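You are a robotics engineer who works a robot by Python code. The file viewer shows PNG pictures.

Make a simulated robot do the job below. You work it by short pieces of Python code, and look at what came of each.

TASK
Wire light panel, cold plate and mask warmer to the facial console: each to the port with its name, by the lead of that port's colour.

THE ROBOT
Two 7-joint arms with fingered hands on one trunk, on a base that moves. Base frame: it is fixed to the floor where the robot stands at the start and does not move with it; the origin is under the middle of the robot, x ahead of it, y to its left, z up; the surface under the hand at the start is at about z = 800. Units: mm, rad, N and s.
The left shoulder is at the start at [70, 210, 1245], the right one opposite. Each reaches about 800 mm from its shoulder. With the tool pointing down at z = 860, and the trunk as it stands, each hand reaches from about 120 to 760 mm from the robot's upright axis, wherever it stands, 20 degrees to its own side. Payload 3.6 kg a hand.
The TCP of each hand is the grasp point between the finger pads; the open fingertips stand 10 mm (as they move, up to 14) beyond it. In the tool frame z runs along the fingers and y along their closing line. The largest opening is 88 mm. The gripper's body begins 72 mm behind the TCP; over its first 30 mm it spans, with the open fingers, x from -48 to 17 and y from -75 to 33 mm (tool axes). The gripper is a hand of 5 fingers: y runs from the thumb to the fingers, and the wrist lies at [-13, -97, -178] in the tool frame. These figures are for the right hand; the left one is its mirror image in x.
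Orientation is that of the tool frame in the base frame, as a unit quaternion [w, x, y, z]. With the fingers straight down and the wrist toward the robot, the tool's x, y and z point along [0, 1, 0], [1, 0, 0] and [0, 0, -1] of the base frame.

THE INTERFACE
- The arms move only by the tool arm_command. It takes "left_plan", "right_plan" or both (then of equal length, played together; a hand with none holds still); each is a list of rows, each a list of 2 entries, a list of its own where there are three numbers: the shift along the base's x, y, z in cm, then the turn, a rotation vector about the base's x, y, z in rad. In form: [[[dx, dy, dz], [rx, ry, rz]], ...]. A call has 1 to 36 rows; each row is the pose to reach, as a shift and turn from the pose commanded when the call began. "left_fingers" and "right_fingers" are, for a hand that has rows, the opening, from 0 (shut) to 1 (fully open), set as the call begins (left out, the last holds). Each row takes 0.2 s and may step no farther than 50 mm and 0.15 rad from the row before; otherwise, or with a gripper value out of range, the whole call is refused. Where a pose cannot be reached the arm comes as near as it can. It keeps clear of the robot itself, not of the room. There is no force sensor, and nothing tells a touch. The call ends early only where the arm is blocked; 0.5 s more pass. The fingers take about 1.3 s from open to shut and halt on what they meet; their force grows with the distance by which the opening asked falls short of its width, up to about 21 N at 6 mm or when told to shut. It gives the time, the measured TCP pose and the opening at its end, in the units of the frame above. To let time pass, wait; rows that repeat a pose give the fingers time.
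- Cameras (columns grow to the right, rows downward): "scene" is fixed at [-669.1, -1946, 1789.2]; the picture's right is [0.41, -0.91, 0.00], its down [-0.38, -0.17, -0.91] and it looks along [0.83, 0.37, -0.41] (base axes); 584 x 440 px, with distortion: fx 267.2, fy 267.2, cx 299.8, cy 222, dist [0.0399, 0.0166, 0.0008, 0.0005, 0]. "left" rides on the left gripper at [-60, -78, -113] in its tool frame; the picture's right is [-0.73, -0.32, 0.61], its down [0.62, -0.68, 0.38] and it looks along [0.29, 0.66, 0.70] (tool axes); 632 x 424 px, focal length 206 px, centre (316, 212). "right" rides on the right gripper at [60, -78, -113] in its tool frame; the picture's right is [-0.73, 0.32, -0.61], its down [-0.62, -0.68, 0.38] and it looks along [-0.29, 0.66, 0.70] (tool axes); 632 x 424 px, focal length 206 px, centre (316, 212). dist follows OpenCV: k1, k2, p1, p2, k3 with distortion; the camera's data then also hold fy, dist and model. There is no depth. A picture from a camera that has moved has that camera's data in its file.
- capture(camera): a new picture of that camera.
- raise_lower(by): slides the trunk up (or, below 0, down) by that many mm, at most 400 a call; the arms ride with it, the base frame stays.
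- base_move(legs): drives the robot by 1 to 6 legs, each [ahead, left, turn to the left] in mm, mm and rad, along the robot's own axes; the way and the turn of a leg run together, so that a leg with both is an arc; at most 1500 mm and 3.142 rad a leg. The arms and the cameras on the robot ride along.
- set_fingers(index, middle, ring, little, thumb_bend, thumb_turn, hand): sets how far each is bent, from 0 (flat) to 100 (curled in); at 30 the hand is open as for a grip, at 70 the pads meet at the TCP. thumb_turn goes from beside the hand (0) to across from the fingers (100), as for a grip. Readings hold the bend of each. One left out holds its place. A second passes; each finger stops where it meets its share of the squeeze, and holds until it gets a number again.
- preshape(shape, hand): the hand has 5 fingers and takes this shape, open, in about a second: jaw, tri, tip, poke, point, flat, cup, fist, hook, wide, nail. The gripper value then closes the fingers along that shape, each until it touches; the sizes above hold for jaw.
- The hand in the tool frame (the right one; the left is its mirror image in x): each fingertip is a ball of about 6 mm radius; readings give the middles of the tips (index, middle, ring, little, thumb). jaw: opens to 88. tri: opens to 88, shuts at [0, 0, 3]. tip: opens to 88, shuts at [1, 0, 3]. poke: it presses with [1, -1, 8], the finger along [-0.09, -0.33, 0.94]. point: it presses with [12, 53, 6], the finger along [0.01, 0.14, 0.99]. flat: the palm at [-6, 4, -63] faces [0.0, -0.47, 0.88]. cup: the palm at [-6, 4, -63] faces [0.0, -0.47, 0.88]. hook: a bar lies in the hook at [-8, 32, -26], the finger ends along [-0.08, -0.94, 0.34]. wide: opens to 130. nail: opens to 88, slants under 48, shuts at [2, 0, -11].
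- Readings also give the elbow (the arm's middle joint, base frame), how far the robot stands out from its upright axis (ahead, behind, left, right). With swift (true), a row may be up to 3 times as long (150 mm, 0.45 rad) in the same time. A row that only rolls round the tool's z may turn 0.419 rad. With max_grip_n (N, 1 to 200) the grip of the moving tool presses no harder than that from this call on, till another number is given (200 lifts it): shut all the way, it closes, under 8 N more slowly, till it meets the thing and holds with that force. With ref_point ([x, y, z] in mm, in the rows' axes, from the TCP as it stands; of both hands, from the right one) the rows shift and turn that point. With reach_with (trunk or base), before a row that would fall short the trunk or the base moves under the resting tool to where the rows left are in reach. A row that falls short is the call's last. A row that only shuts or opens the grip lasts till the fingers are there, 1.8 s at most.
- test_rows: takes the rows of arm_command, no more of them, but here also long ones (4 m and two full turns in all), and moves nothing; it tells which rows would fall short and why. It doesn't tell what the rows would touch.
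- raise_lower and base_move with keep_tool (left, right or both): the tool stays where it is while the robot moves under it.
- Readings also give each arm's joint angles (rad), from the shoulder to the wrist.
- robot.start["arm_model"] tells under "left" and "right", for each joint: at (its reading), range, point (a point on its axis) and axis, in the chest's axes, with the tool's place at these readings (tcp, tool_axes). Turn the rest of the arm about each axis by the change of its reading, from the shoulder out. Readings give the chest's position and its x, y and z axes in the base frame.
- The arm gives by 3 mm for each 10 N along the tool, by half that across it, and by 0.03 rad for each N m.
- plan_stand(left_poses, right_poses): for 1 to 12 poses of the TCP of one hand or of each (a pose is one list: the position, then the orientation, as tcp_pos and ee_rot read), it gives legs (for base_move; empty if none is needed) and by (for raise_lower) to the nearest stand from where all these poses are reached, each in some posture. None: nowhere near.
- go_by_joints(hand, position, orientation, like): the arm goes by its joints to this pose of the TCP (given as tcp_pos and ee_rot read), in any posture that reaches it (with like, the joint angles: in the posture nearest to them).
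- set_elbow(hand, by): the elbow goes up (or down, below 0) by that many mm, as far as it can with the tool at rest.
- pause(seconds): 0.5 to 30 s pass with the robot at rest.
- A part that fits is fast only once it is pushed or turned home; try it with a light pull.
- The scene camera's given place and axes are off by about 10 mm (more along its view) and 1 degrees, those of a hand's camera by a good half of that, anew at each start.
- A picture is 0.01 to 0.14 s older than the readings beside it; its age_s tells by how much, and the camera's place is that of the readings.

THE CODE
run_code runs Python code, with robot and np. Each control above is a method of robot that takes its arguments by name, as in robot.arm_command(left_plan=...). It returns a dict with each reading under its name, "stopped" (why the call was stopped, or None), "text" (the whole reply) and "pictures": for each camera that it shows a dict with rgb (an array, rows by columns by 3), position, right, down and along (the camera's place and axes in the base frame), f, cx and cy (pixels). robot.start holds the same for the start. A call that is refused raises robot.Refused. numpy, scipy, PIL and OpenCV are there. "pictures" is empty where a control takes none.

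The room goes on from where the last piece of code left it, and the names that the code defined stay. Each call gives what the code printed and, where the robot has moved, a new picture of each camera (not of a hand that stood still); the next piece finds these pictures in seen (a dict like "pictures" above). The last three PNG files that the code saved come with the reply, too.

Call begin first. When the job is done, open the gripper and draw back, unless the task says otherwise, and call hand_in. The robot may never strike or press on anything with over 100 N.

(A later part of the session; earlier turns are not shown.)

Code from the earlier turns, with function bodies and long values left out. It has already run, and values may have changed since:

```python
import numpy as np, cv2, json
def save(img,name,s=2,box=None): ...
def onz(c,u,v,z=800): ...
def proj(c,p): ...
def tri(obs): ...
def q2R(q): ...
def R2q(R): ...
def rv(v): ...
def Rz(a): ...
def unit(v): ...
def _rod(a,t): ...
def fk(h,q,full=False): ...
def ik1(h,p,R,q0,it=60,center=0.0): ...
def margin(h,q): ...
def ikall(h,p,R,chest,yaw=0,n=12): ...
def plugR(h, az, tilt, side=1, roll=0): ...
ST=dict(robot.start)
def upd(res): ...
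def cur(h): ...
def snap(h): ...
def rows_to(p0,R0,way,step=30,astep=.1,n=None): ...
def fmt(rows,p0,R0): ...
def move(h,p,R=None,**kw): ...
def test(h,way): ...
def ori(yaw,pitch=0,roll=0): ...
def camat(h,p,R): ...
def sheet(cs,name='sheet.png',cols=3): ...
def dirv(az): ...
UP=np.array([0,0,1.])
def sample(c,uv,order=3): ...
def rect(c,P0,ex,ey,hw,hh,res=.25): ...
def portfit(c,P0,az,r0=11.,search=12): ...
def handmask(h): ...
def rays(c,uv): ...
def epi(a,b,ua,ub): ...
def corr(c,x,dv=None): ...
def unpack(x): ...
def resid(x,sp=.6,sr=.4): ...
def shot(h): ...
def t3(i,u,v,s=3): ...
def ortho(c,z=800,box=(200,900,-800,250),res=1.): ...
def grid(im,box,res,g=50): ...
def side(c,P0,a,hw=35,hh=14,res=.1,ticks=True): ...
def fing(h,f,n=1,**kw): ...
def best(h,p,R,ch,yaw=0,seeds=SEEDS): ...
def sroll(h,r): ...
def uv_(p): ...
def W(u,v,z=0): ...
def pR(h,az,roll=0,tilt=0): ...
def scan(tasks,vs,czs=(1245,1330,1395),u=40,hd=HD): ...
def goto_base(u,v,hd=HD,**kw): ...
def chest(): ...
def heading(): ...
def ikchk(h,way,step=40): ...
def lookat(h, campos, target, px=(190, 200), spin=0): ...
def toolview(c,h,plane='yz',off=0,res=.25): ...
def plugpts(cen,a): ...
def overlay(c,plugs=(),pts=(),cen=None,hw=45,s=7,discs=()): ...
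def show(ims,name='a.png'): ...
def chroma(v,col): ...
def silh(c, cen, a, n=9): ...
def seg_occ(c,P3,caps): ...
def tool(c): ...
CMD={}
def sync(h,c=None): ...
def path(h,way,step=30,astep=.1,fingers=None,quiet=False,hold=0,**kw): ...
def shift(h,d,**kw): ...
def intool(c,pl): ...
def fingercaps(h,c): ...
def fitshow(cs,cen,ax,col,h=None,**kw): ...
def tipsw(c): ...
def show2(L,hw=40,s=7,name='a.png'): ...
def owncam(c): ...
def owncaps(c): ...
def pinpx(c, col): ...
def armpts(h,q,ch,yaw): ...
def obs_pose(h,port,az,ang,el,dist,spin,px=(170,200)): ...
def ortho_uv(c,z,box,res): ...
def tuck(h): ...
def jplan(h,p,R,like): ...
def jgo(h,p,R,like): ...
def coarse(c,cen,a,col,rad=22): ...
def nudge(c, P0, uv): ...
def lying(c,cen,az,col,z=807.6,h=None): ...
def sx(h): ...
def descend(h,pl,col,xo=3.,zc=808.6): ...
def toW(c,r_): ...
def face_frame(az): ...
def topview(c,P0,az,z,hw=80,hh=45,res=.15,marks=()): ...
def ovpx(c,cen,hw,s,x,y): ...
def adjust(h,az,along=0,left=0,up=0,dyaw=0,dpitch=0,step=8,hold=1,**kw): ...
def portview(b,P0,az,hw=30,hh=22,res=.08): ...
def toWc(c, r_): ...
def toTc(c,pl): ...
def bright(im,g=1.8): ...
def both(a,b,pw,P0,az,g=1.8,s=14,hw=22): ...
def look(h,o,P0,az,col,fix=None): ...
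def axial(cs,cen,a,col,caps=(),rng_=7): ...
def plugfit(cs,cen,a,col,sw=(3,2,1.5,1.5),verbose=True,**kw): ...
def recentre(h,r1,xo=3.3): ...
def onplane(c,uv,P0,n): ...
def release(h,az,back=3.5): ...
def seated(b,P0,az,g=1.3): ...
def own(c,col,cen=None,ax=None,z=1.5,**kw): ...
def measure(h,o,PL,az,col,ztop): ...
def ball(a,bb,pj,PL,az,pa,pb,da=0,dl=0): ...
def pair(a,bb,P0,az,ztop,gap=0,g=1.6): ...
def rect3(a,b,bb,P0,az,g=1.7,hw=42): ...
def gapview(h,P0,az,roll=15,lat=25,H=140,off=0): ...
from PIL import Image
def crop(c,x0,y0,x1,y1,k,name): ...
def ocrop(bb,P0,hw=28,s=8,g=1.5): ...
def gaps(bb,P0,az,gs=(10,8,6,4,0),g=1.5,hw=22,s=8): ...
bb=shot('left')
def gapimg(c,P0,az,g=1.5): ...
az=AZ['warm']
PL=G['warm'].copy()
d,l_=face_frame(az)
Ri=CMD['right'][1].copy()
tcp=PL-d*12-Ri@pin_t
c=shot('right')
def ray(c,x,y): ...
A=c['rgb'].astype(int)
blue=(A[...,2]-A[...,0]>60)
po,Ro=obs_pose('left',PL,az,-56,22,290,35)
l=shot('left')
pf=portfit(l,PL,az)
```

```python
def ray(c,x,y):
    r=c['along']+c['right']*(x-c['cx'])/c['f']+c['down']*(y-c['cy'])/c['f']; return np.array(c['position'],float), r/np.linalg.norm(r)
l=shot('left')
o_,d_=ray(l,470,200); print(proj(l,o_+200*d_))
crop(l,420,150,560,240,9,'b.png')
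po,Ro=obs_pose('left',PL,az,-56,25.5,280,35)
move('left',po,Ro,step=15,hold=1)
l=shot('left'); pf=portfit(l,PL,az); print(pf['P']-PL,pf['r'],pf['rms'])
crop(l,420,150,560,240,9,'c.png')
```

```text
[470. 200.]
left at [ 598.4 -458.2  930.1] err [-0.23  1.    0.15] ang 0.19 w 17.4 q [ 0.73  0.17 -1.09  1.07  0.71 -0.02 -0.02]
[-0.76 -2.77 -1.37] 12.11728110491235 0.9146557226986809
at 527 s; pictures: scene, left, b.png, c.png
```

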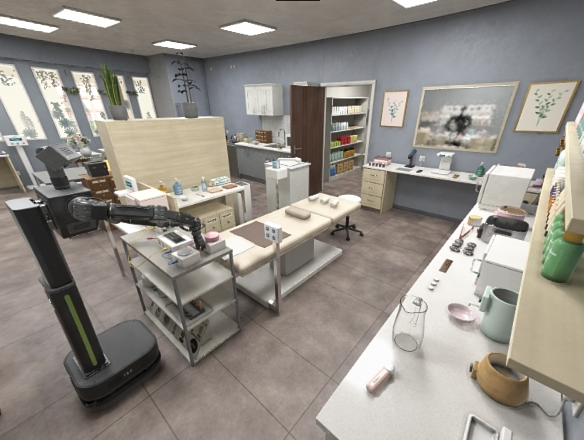

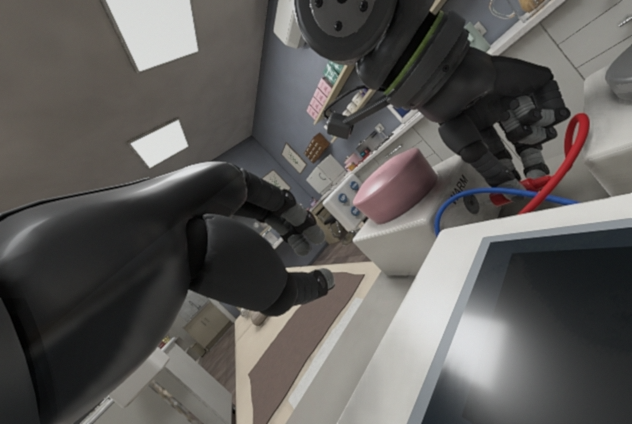

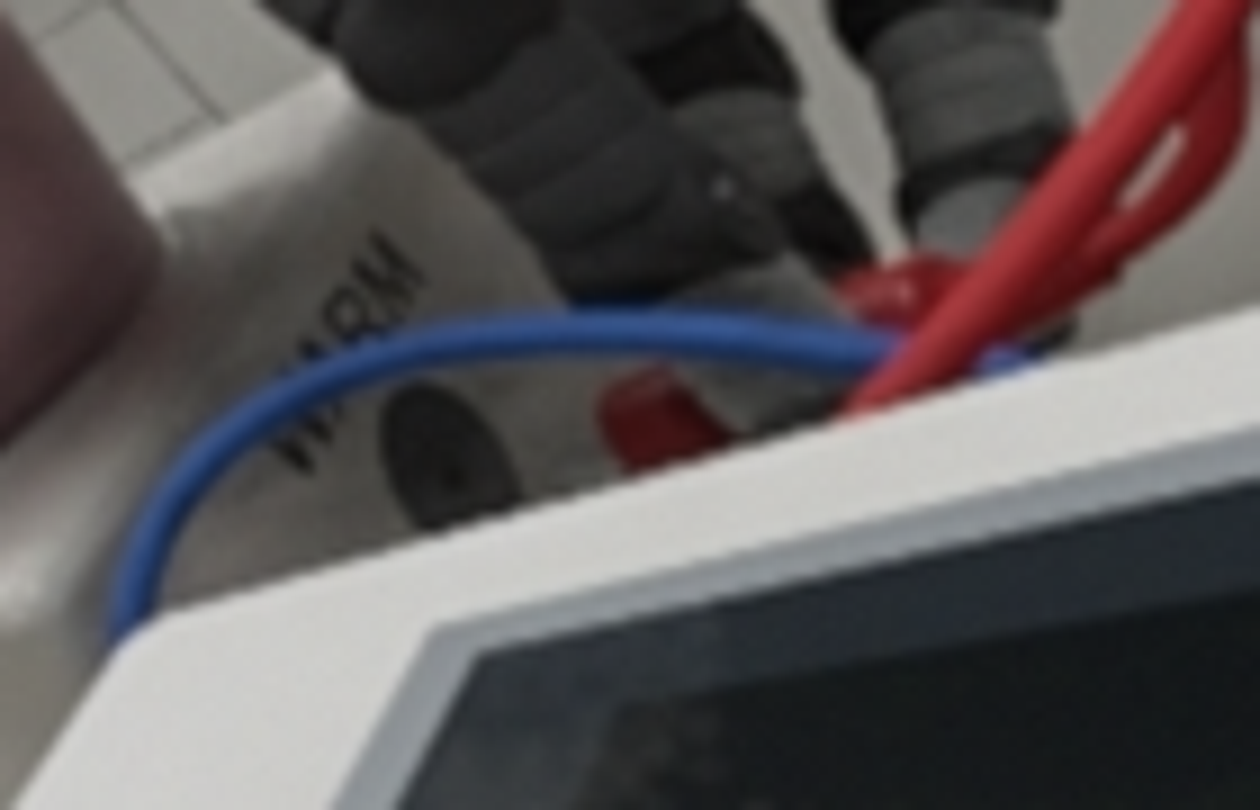

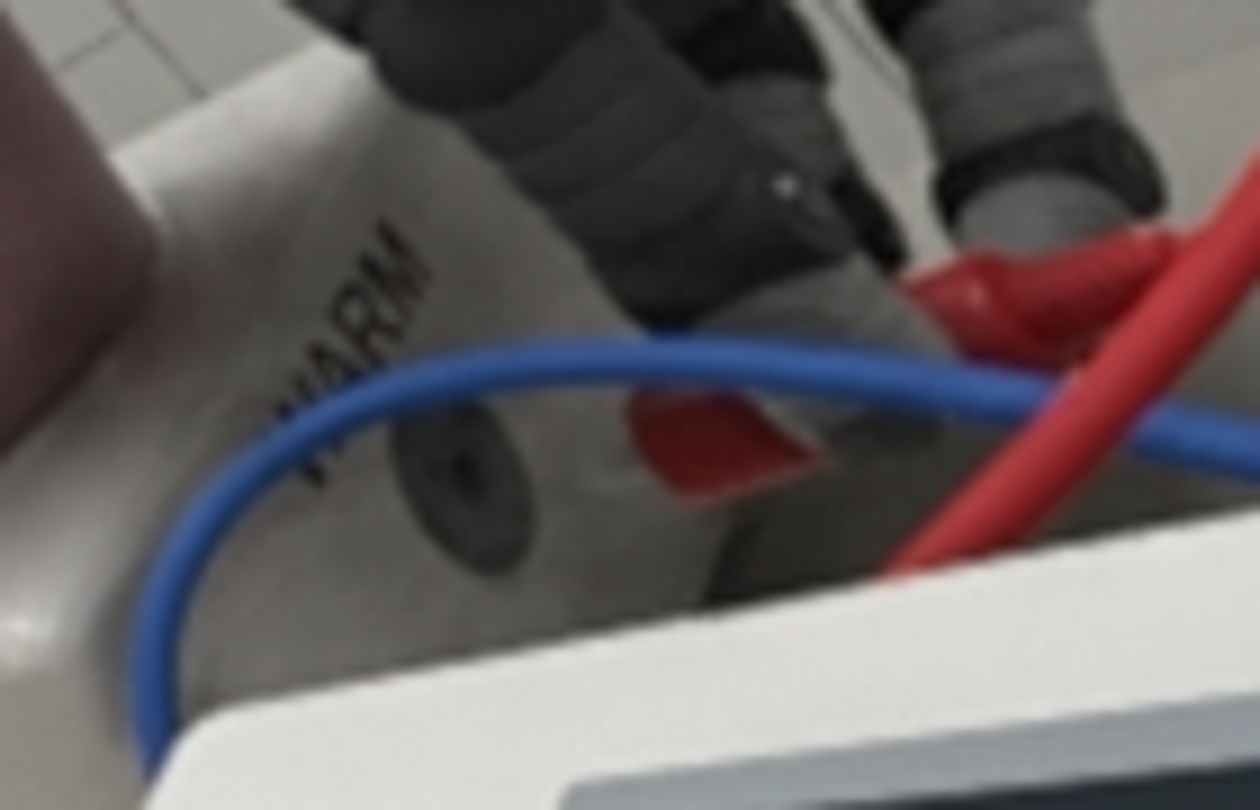

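```python
po,Ro=obs_pose('left',PL,az,-56,24.0,280,35)
move('left',po,Ro,step=15,hold=1)
a,bb,pj=measure('right','left',PL,az,'r',870)
```

```text
left at [ 597.5 -456.8  926.4] err [-0.39  0.23  0.05] ang 0.37 w 17.4 q [ 0.73  0.17 -1.11  1.06  0.72  0.02 -0.02]
  own [ 4.59 -4.5   1.92] yaw -9.2 pitch 6.1 w 4.4 [  6.8   5.8   3.6  -8.3   7.    4.3  -1.4 -14.1   3.3]
port [-0.42 -1.53 -1.18] 12.31 1.61
plug [ 522.67 -606.52  839.38] az -12.6 el -8.1 n 24 rms 0.29 bias 0.01 
tip [-12.01   2.07  -4.81] cam 28.54723395650083 979.6733540792092 (array([ 3.52, -3.3 ,  3.96]), array([ 0.99, -0.03,  0.1 ]))
at 529 s; pictures: scene, left, a.png, b.png
```

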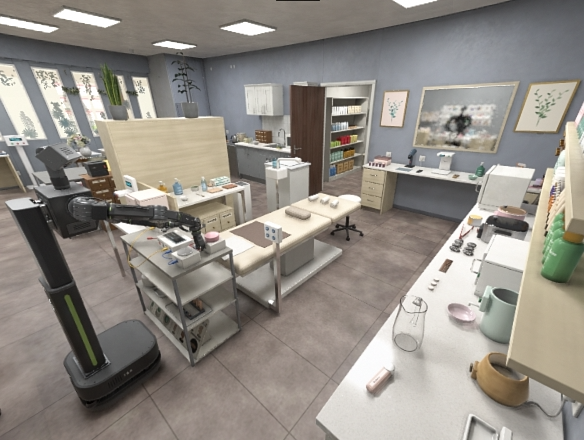

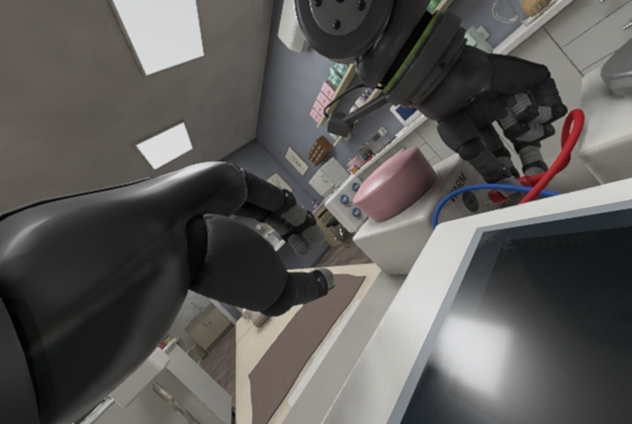

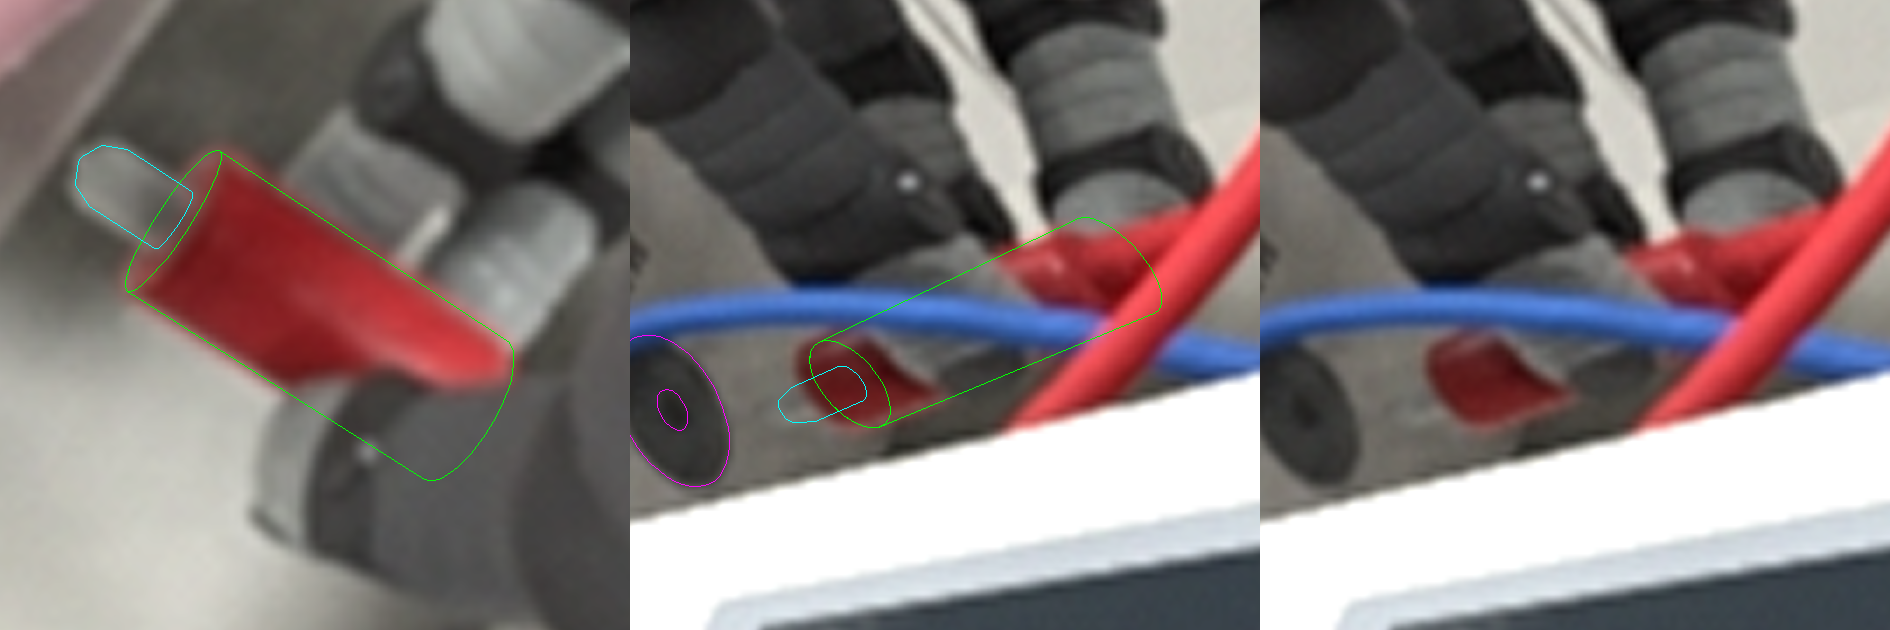

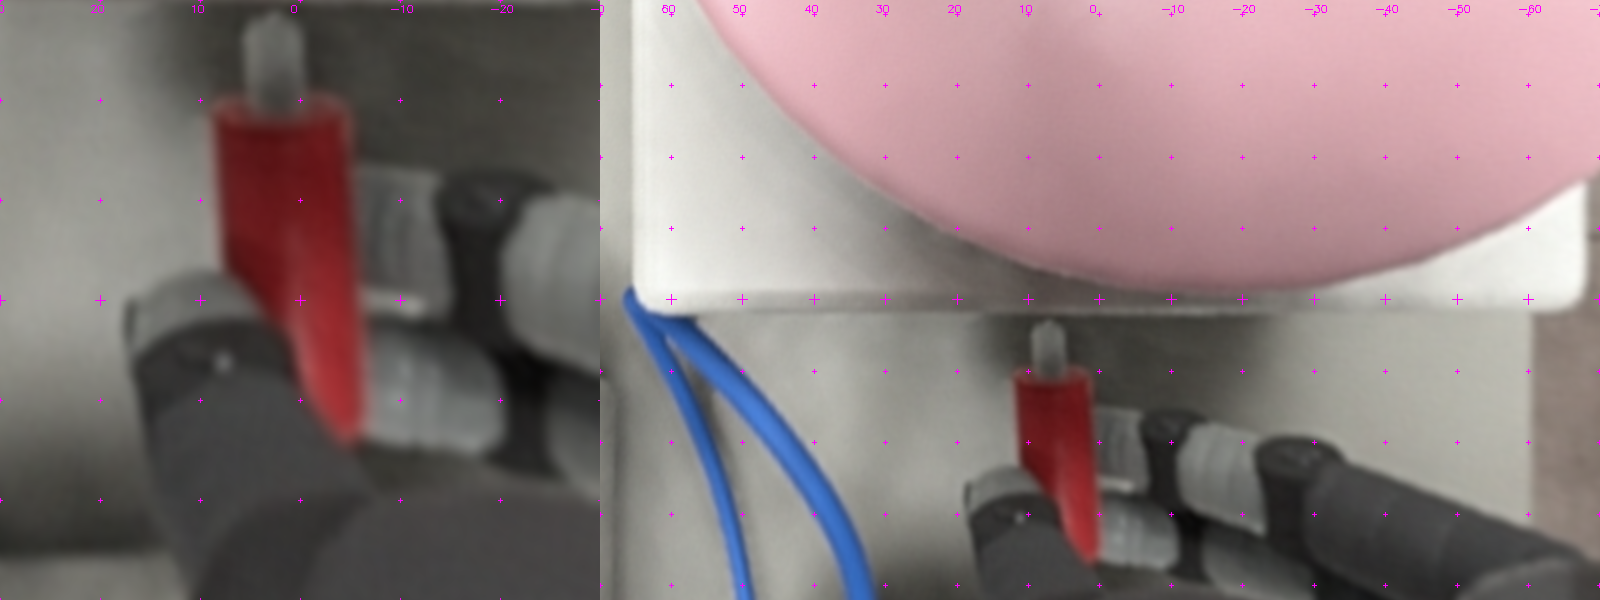

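```python
def trial(a,bb,P0,az,prm,hw=42,s=7,g=1.6):
    d,l_=face_frame(az); ims=[]
    al,le,up,yaw,pit=prm
    ax=dirv(az+yaw)*np.cos(np.radians(pit))+UP*np.sin(np.radians(pit))
    tip=P0+d*al+l_*le+UP*up; cen=tip-25*ax
    for cc,ce in ((a,cen),(bb,P0-d*22)):
        b2=dict(cc); b2['rgb']=(255*(cc['rgb']/255.)**(1/g)).astype(np.uint8)
        ims.append(overlay(b2,plugs=[(cen,ax)],cen=ce,hw=hw,s=s,discs=[(P0,az)] if False else ()))
    return ims
print(proj(bb,PL), bb['position'])
ims=[]
for prm in [(-10.5,2.0,-2.0,2.5,-2),(-10.5,2.0,-3.0,2.5,-5)]:
    ims+=trial(a,bb,PL,az,prm,hw=36,s=6)
show(ims)
crop(bb,455,165,545,225,14,'b.png')
```

```text
[470.03 200.49] [ 483.44 -383.92  954.86]
at 529 s; pictures: a.png, b.png
```

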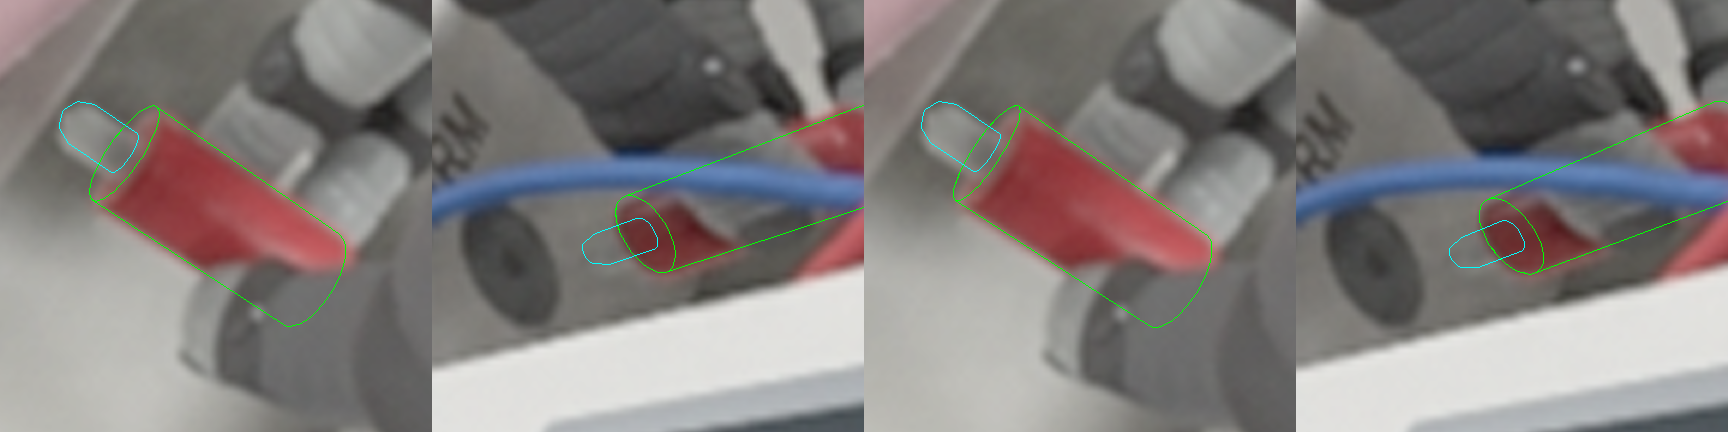

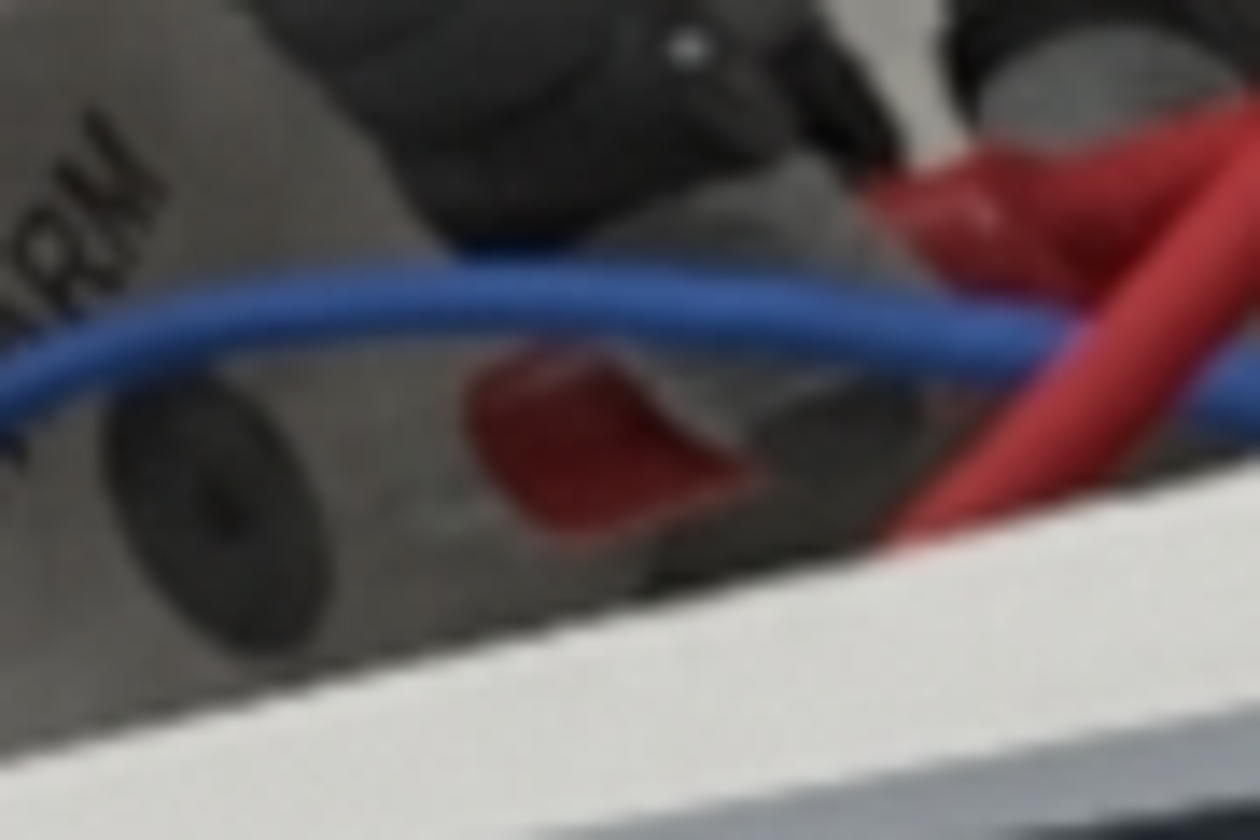

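```python
from scipy.optimize import least_squares
def manfit(obs,P0,az,x0=(0,0,0,0)):
    # obs: list of (cam,[px...]) silhouette points of the body; returns left,up at the face and yaw,pitch
    d,l_=face_frame(az)
    def res(x):
        ax=dirv(az+x[2])*np.cos(np.radians(x[3]))+UP*np.sin(np.radians(x[3])); q=P0+l_*x[0]+UP*x[1]; out=[]
        for cc,pts in obs:
            for px in pts:
                o_,r_=ray(cc,*px); n=np.cross(r_,ax); n/=np.linalg.norm(n)
                out.append(abs((q-o_)@n)-x[4])
        return np.array(out+[(x[4]-6.65)*0.3])
    s=least_squares(res,list(x0)+[6.65]); return np.round(s.x,2),np.round(res(s.x),2)
def redges(cc,P0,az,s0,s1,n=6,guess=(0,0,0,0)):
    # automatic red silhouette points across the axis, between along s0 and s1
    d,l_=face_frame(az); from scipy.ndimage import map_coordinates as mc
    A=cc['rgb'].astype(float); Rr=(A[...,0]-(A[...,1]+A[...,2])/2)/(A.sum(2)/3+20)
    pts=[]
    for s_ in np.linspace(s0,s1,n):
        q=P0+d*s_+l_*guess[0]+UP*guess[1]; p0=proj(cc,q); t=proj(cc,q+d)-p0; t/=np.linalg.norm(t); nn=np.array([-t[1],t[0]])
        for sg in (1,-1):
            ts=np.arange(0,18,0.1); pr=mc(Rr,[p0[1]+sg*nn[1]*ts,p0[0]+sg*nn[0]*ts],order=1)
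            k=np.argmax(pr<pr[:20].mean()*0.45)
            if k>0: pts.append(p0+sg*nn*ts[k])
    return pts
f14=lambda x,y:(455+x/14-0.5,165+y/14-0.5)
bn=nudge(shot('left') if False else bb,PL,f14(220,515))
Lp=[f14(*q) for q in [(600,543),(675,515),(750,485),(520,345),(870,185),(980,148)]]
Rp=redges(a,PL,az,-25,-36,guess=(1.5,-1.5))
print(manfit([(bn,Lp),(a,Rp)],PL,az,(3,-3,2,-4)))
```

```text
(array([ 2.71, -4.39,  2.91, -6.69,  6.67]), array([ 0.15,  0.25,  0.22,  0.5 ,  0.44, -0.28,  0.07, -0.07, -0.2 , -0.12, -0.25, -0.09, -0.23, -0.14, -0.06, -0.12,  0.04, -0.1 ,  0.01]))
at 529 s; pictures: none, as the robot has not moved
```

```python
adjust('right',az,along=5,left=-1.4,up=0.4,dyaw=-2.9,dpitch=6.5,step=3,hold=2)
a,bb,pj=measure('right','left',PL,az,'r',874)
crop(bb,455,165,545,225,14,'c.png')
```

```text
right at [ 522.  -612.1  839. ] err [-0.17  0.03 -0.13] ang 0.27 w 4.4 q [ 1.33  0.44 -2.1   0.94  1.49 -1.05  2.33]
  own [ 4.51 -4.56  1.94] yaw -8.9 pitch 5.4 w 4.4 [  6.8   5.8   3.6  -8.3   7.    4.3  -1.4 -14.1   3.3]
port [-0.42 -1.54 -1.14] 12.27 1.84
plug [ 526.22 -607.59  837.62] az -15.2 el -0.6 n 25 rms 0.35 bias 0.14 
tip [-8.02  0.86 -3.32] cam 17.153289044840403 984.4218093893899 (array([ 3.53, -3.33,  4.06]), array([ 1.  , -0.04,  0.09]))
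at 530 s; pictures: scene, right, a.png, b.png, c.png
```

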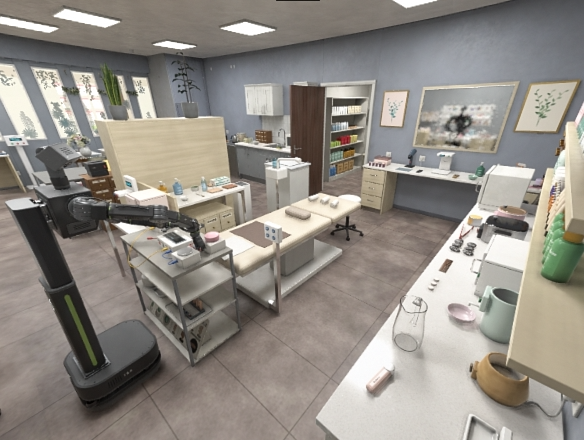

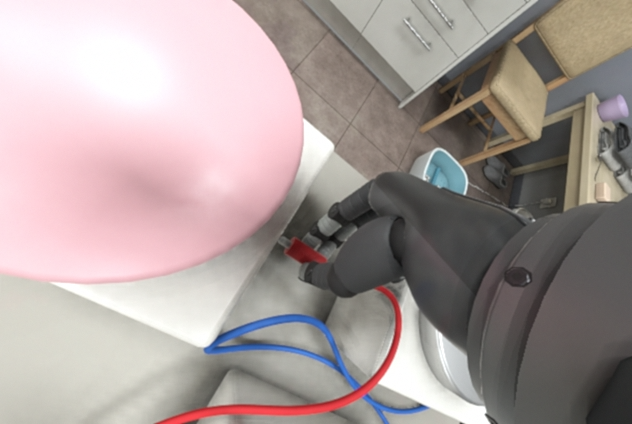

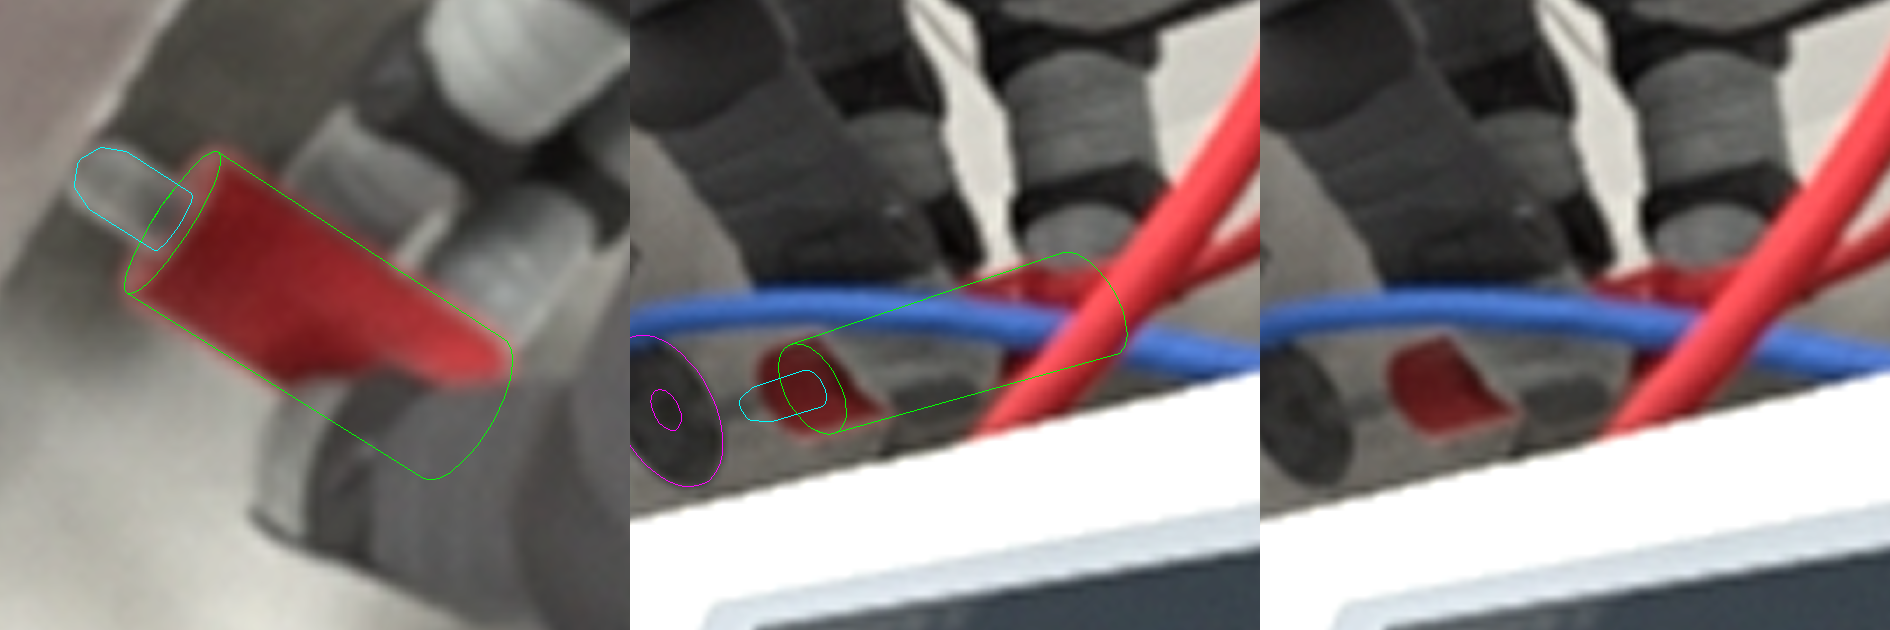

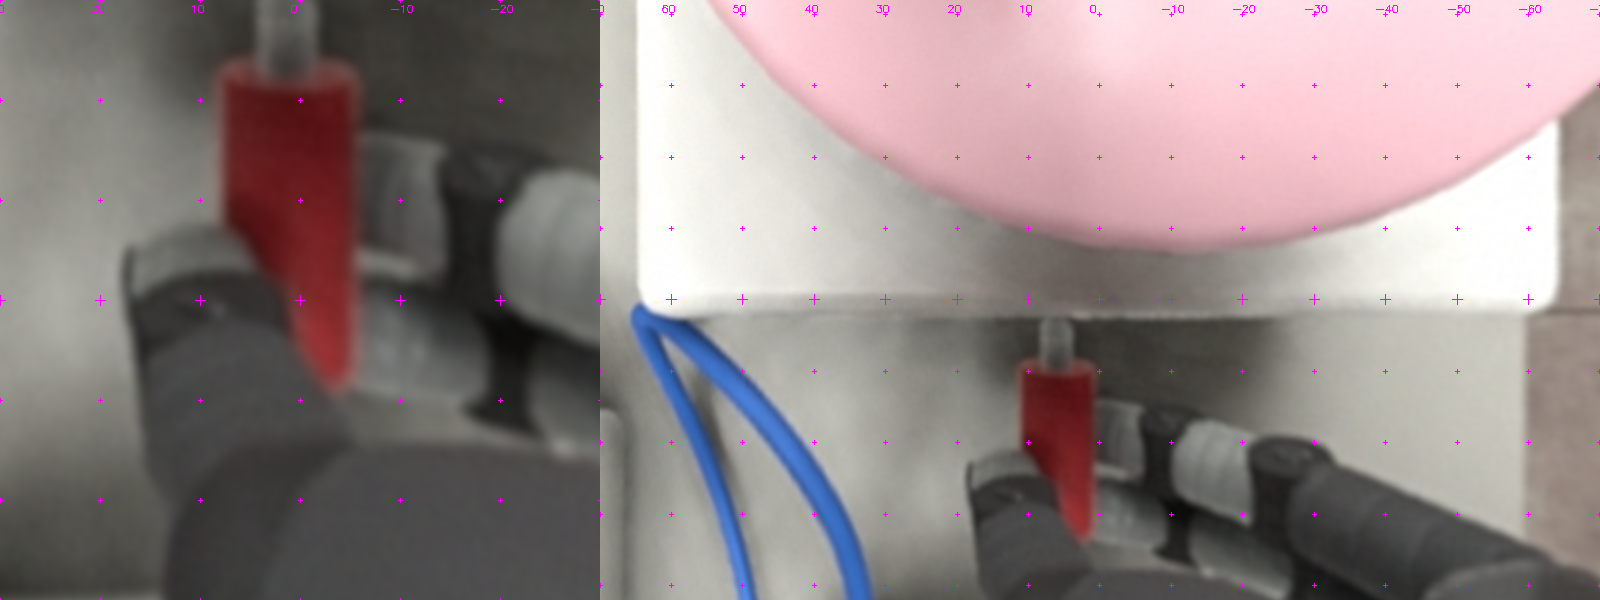

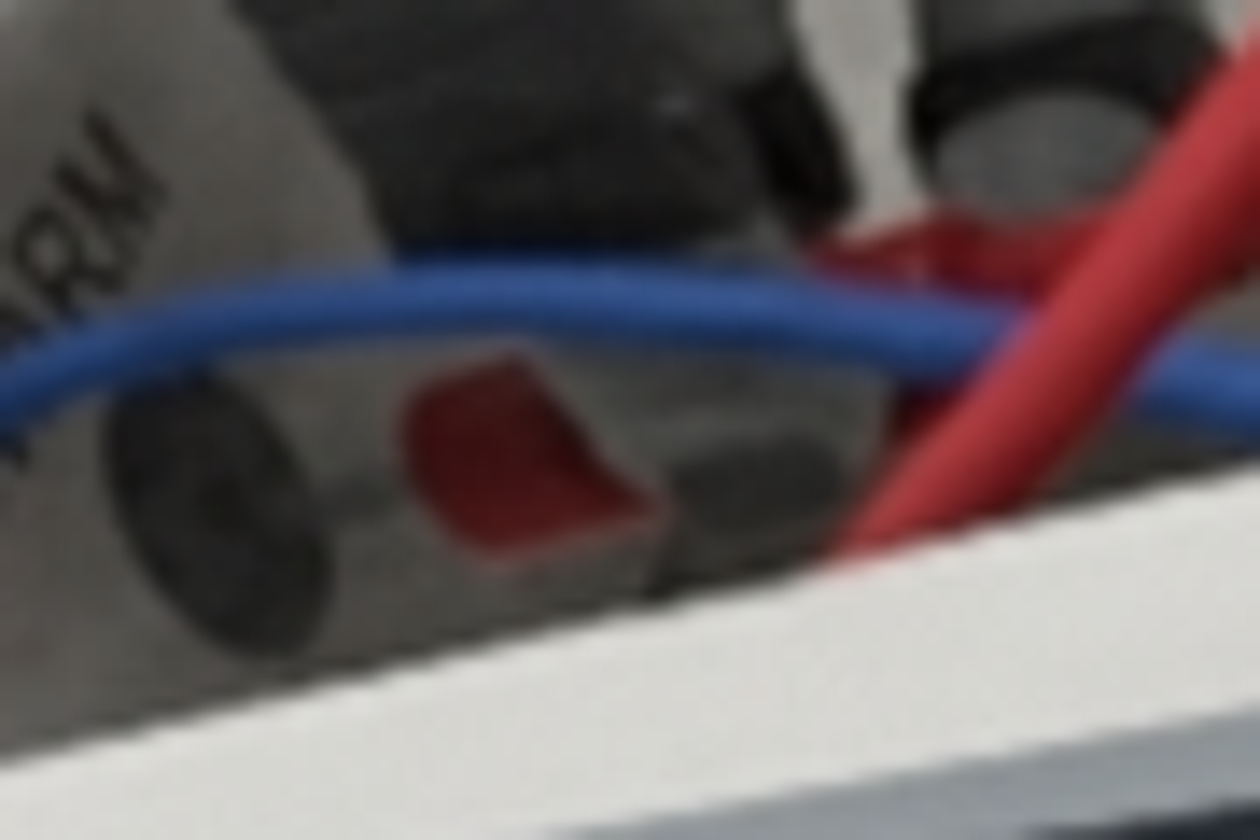

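```python
adjust('right',az,along=2.5,left=-0.7,up=3.0,step=3,hold=2)
a,bb,pj=measure('right','left',PL,az,'r',874)
crop(bb,455,165,545,225,14,'c.png')
```

```text
right at [ 525.  -612.6  842.2] err [0.6  0.86 0.07] ang 0.33 w 4.4 q [ 1.33  0.43 -2.1   0.93  1.5  -1.06  2.31]
  own [ 4.7  -4.57  1.9 ] yaw -9.3 pitch 6.6 w 4.4 [  6.8   5.8   3.6  -8.3   7.    4.3  -1.4 -14.1   3.3]
port [-0.48 -1.74 -1.18] 12.34 1.67
plug [ 531.83 -609.76  840.45] az -14.9 el 1.8 n 27 rms 0.24 bias 0.32 
tip [-2.05  0.37  0.56] cam 20.30223184152566 988.3211168694378 (array([ 6.41, -2.9 ,  5.25]), array([ 1.  , -0.06,  0.05]))
at 531 s; pictures: scene, right, a.png, b.png, c.png
```

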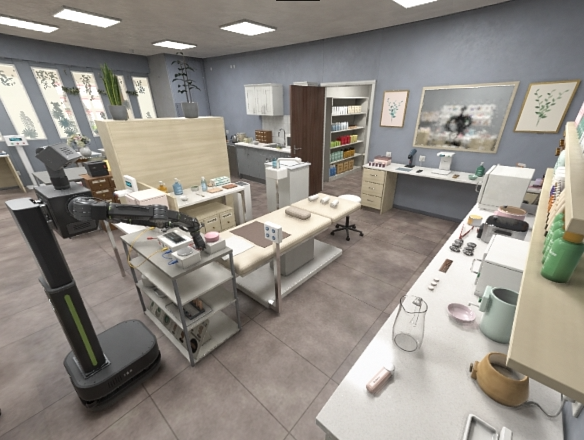

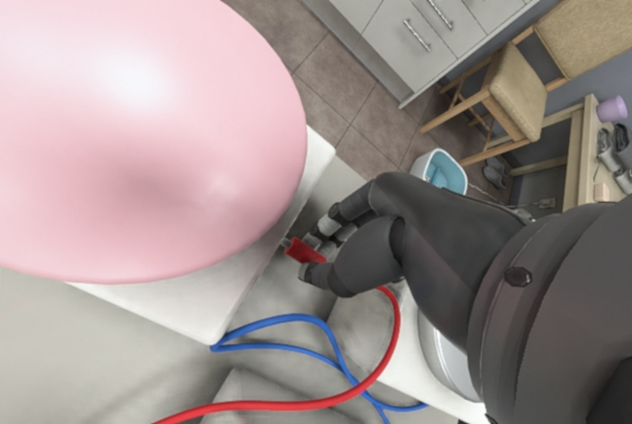

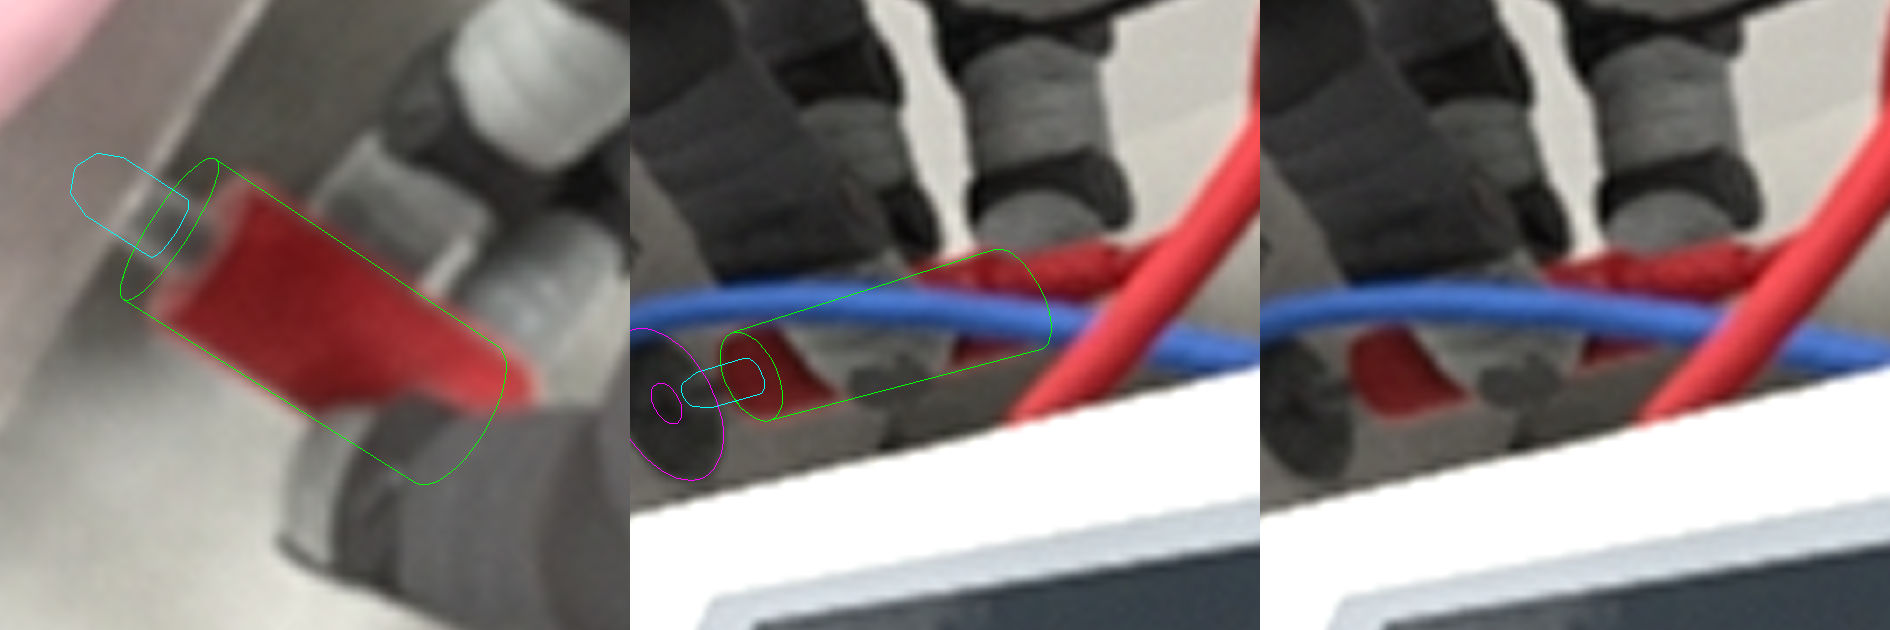

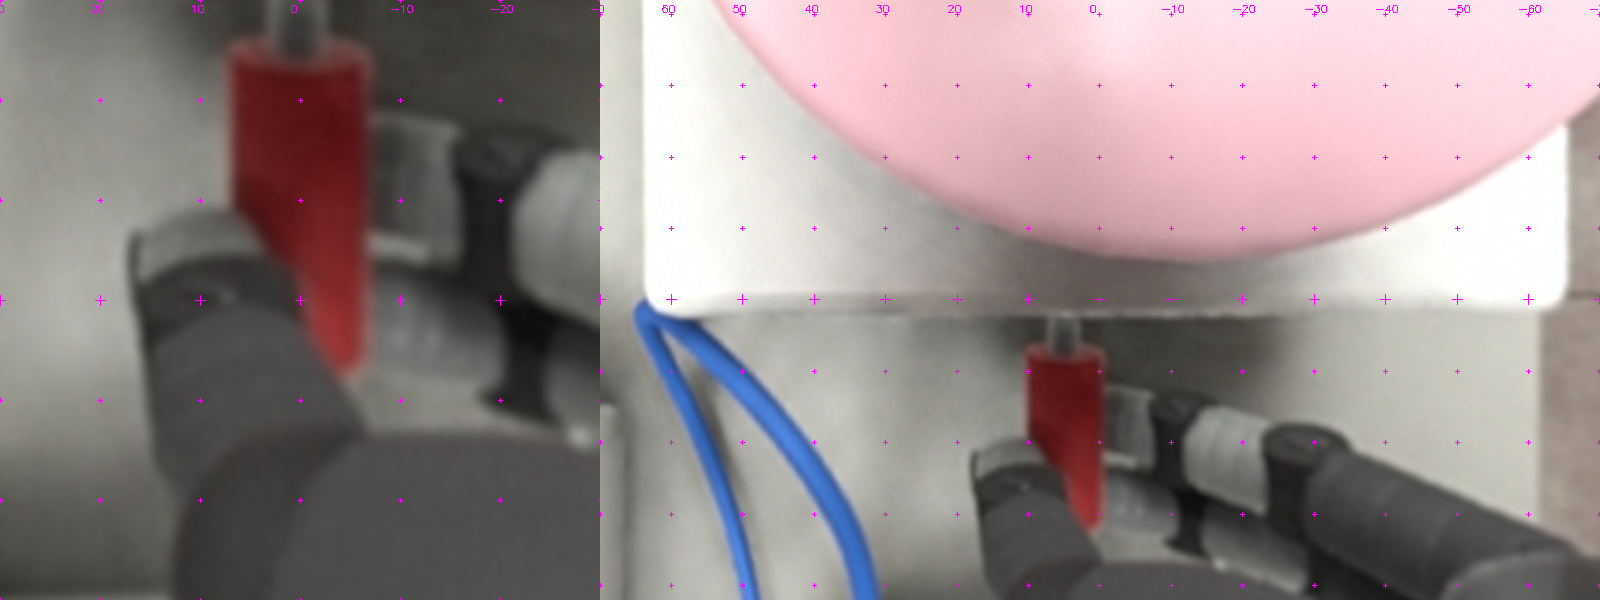

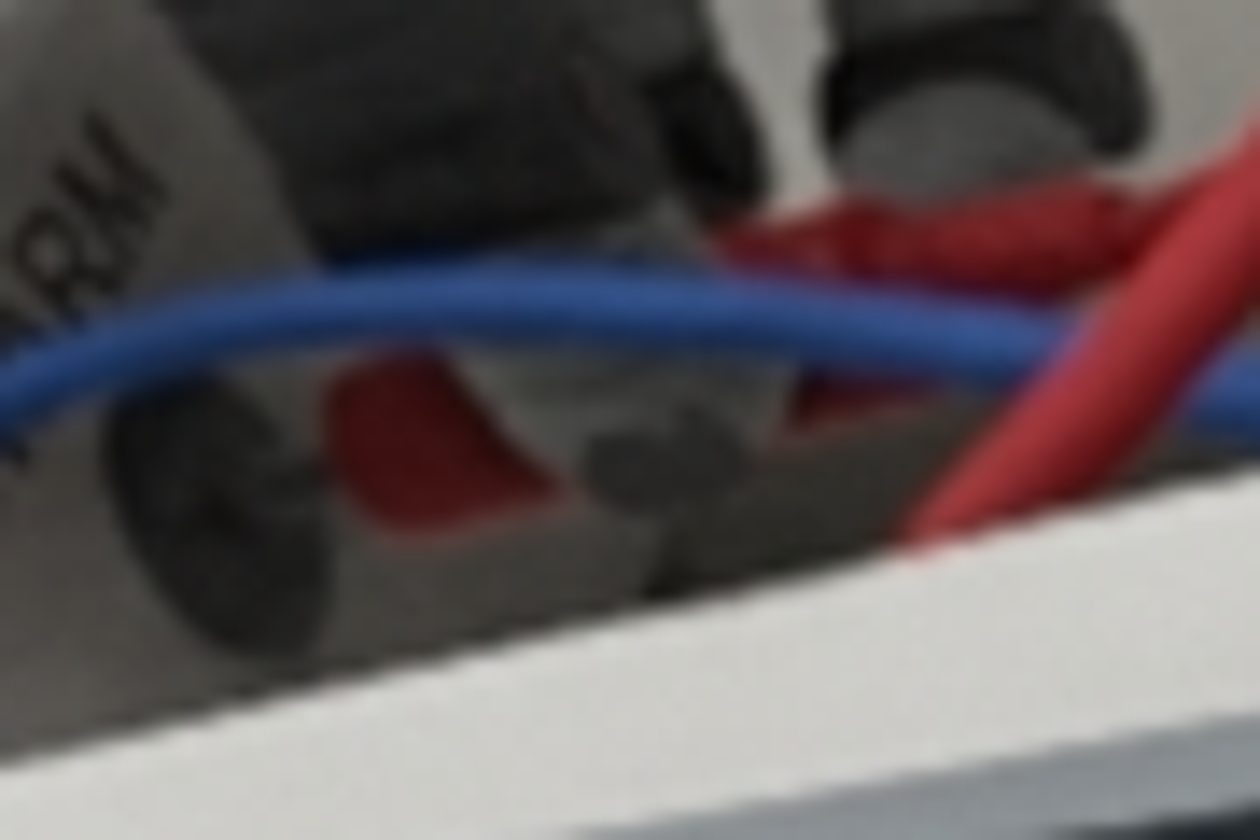

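```python
adjust('right',az,along=0.7,left=-1.1,up=-0.9,step=3,hold=2)
ims=[ocrop(shot('left'),PL,g=1.8)]
for i in range(2):
    adjust('right',az,along=2.5,step=1.25,hold=2)
    ims.append(ocrop(shot('left'),PL,g=1.8)); print(ST['right_fingertips'], (cur('right')[0]-PL)@d,(CMD['right'][0]-PL)@d)
a,bb,pj=measure('right','left',PL,az,'r',874)
show(ims,'a.png')
crop(bb,455,165,545,225,14,'c.png')
```

```text
right at [ 525.3 -612.7  841.7] err [0.52 2.01 0.47] ang 0.33 w 4.4 q [ 1.33  0.43 -2.09  0.92  1.5  -1.06  2.31]
right at [ 527.7 -613.1  843.2] err [0.5  2.27 1.97] ang 0.33 w 4.4 q [ 1.33  0.42 -2.09  0.9   1.5  -1.06  2.29]
[[6.8, 5.8, 3.6], [-8.3, 7.0, 4.3], [-20.9, -4.7, -54.5], [-30.7, -3.8, -58.7], [-1.4, -14.1, 3.3]] -30.14222953953236 -30.031078584273015
right at [ 528.7 -612.9  842.2] err [-0.91  3.13  0.97] ang 0.33 w 4.4 q [ 1.32  0.41 -2.08  0.88  1.5  -1.06  2.29]
[[6.8, 5.8, 3.6], [-8.3, 7.0, 4.3], [-20.9, -4.7, -54.5], [-30.7, -3.8, -58.7], [-1.4, -14.1, 3.3]] -29.230446731067648 -27.53107858427301
  own [ 4.17 -4.44  1.97] yaw -9.9 pitch 8.4 w 4.4 [  6.8   5.8   3.6  -8.3   7.    4.3  -1.4 -14.1   3.3]
port [-0.77 -2.81 -2.07] 13.44 1.61
plug [ 535.24 -610.43  844.3 ] az -12.8 el 17.4 n 23 rms 0.34 bias -0.10 
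tip [ 0.26  1.48 11.09] cam 25.62356356539128 987.12092854721 (array([ 4.83, -5.3 ,  0.65]), array([ 0.96, -0.19, -0.19]))
at 534 s; pictures: scene, right, b.png, a.png, c.png
```

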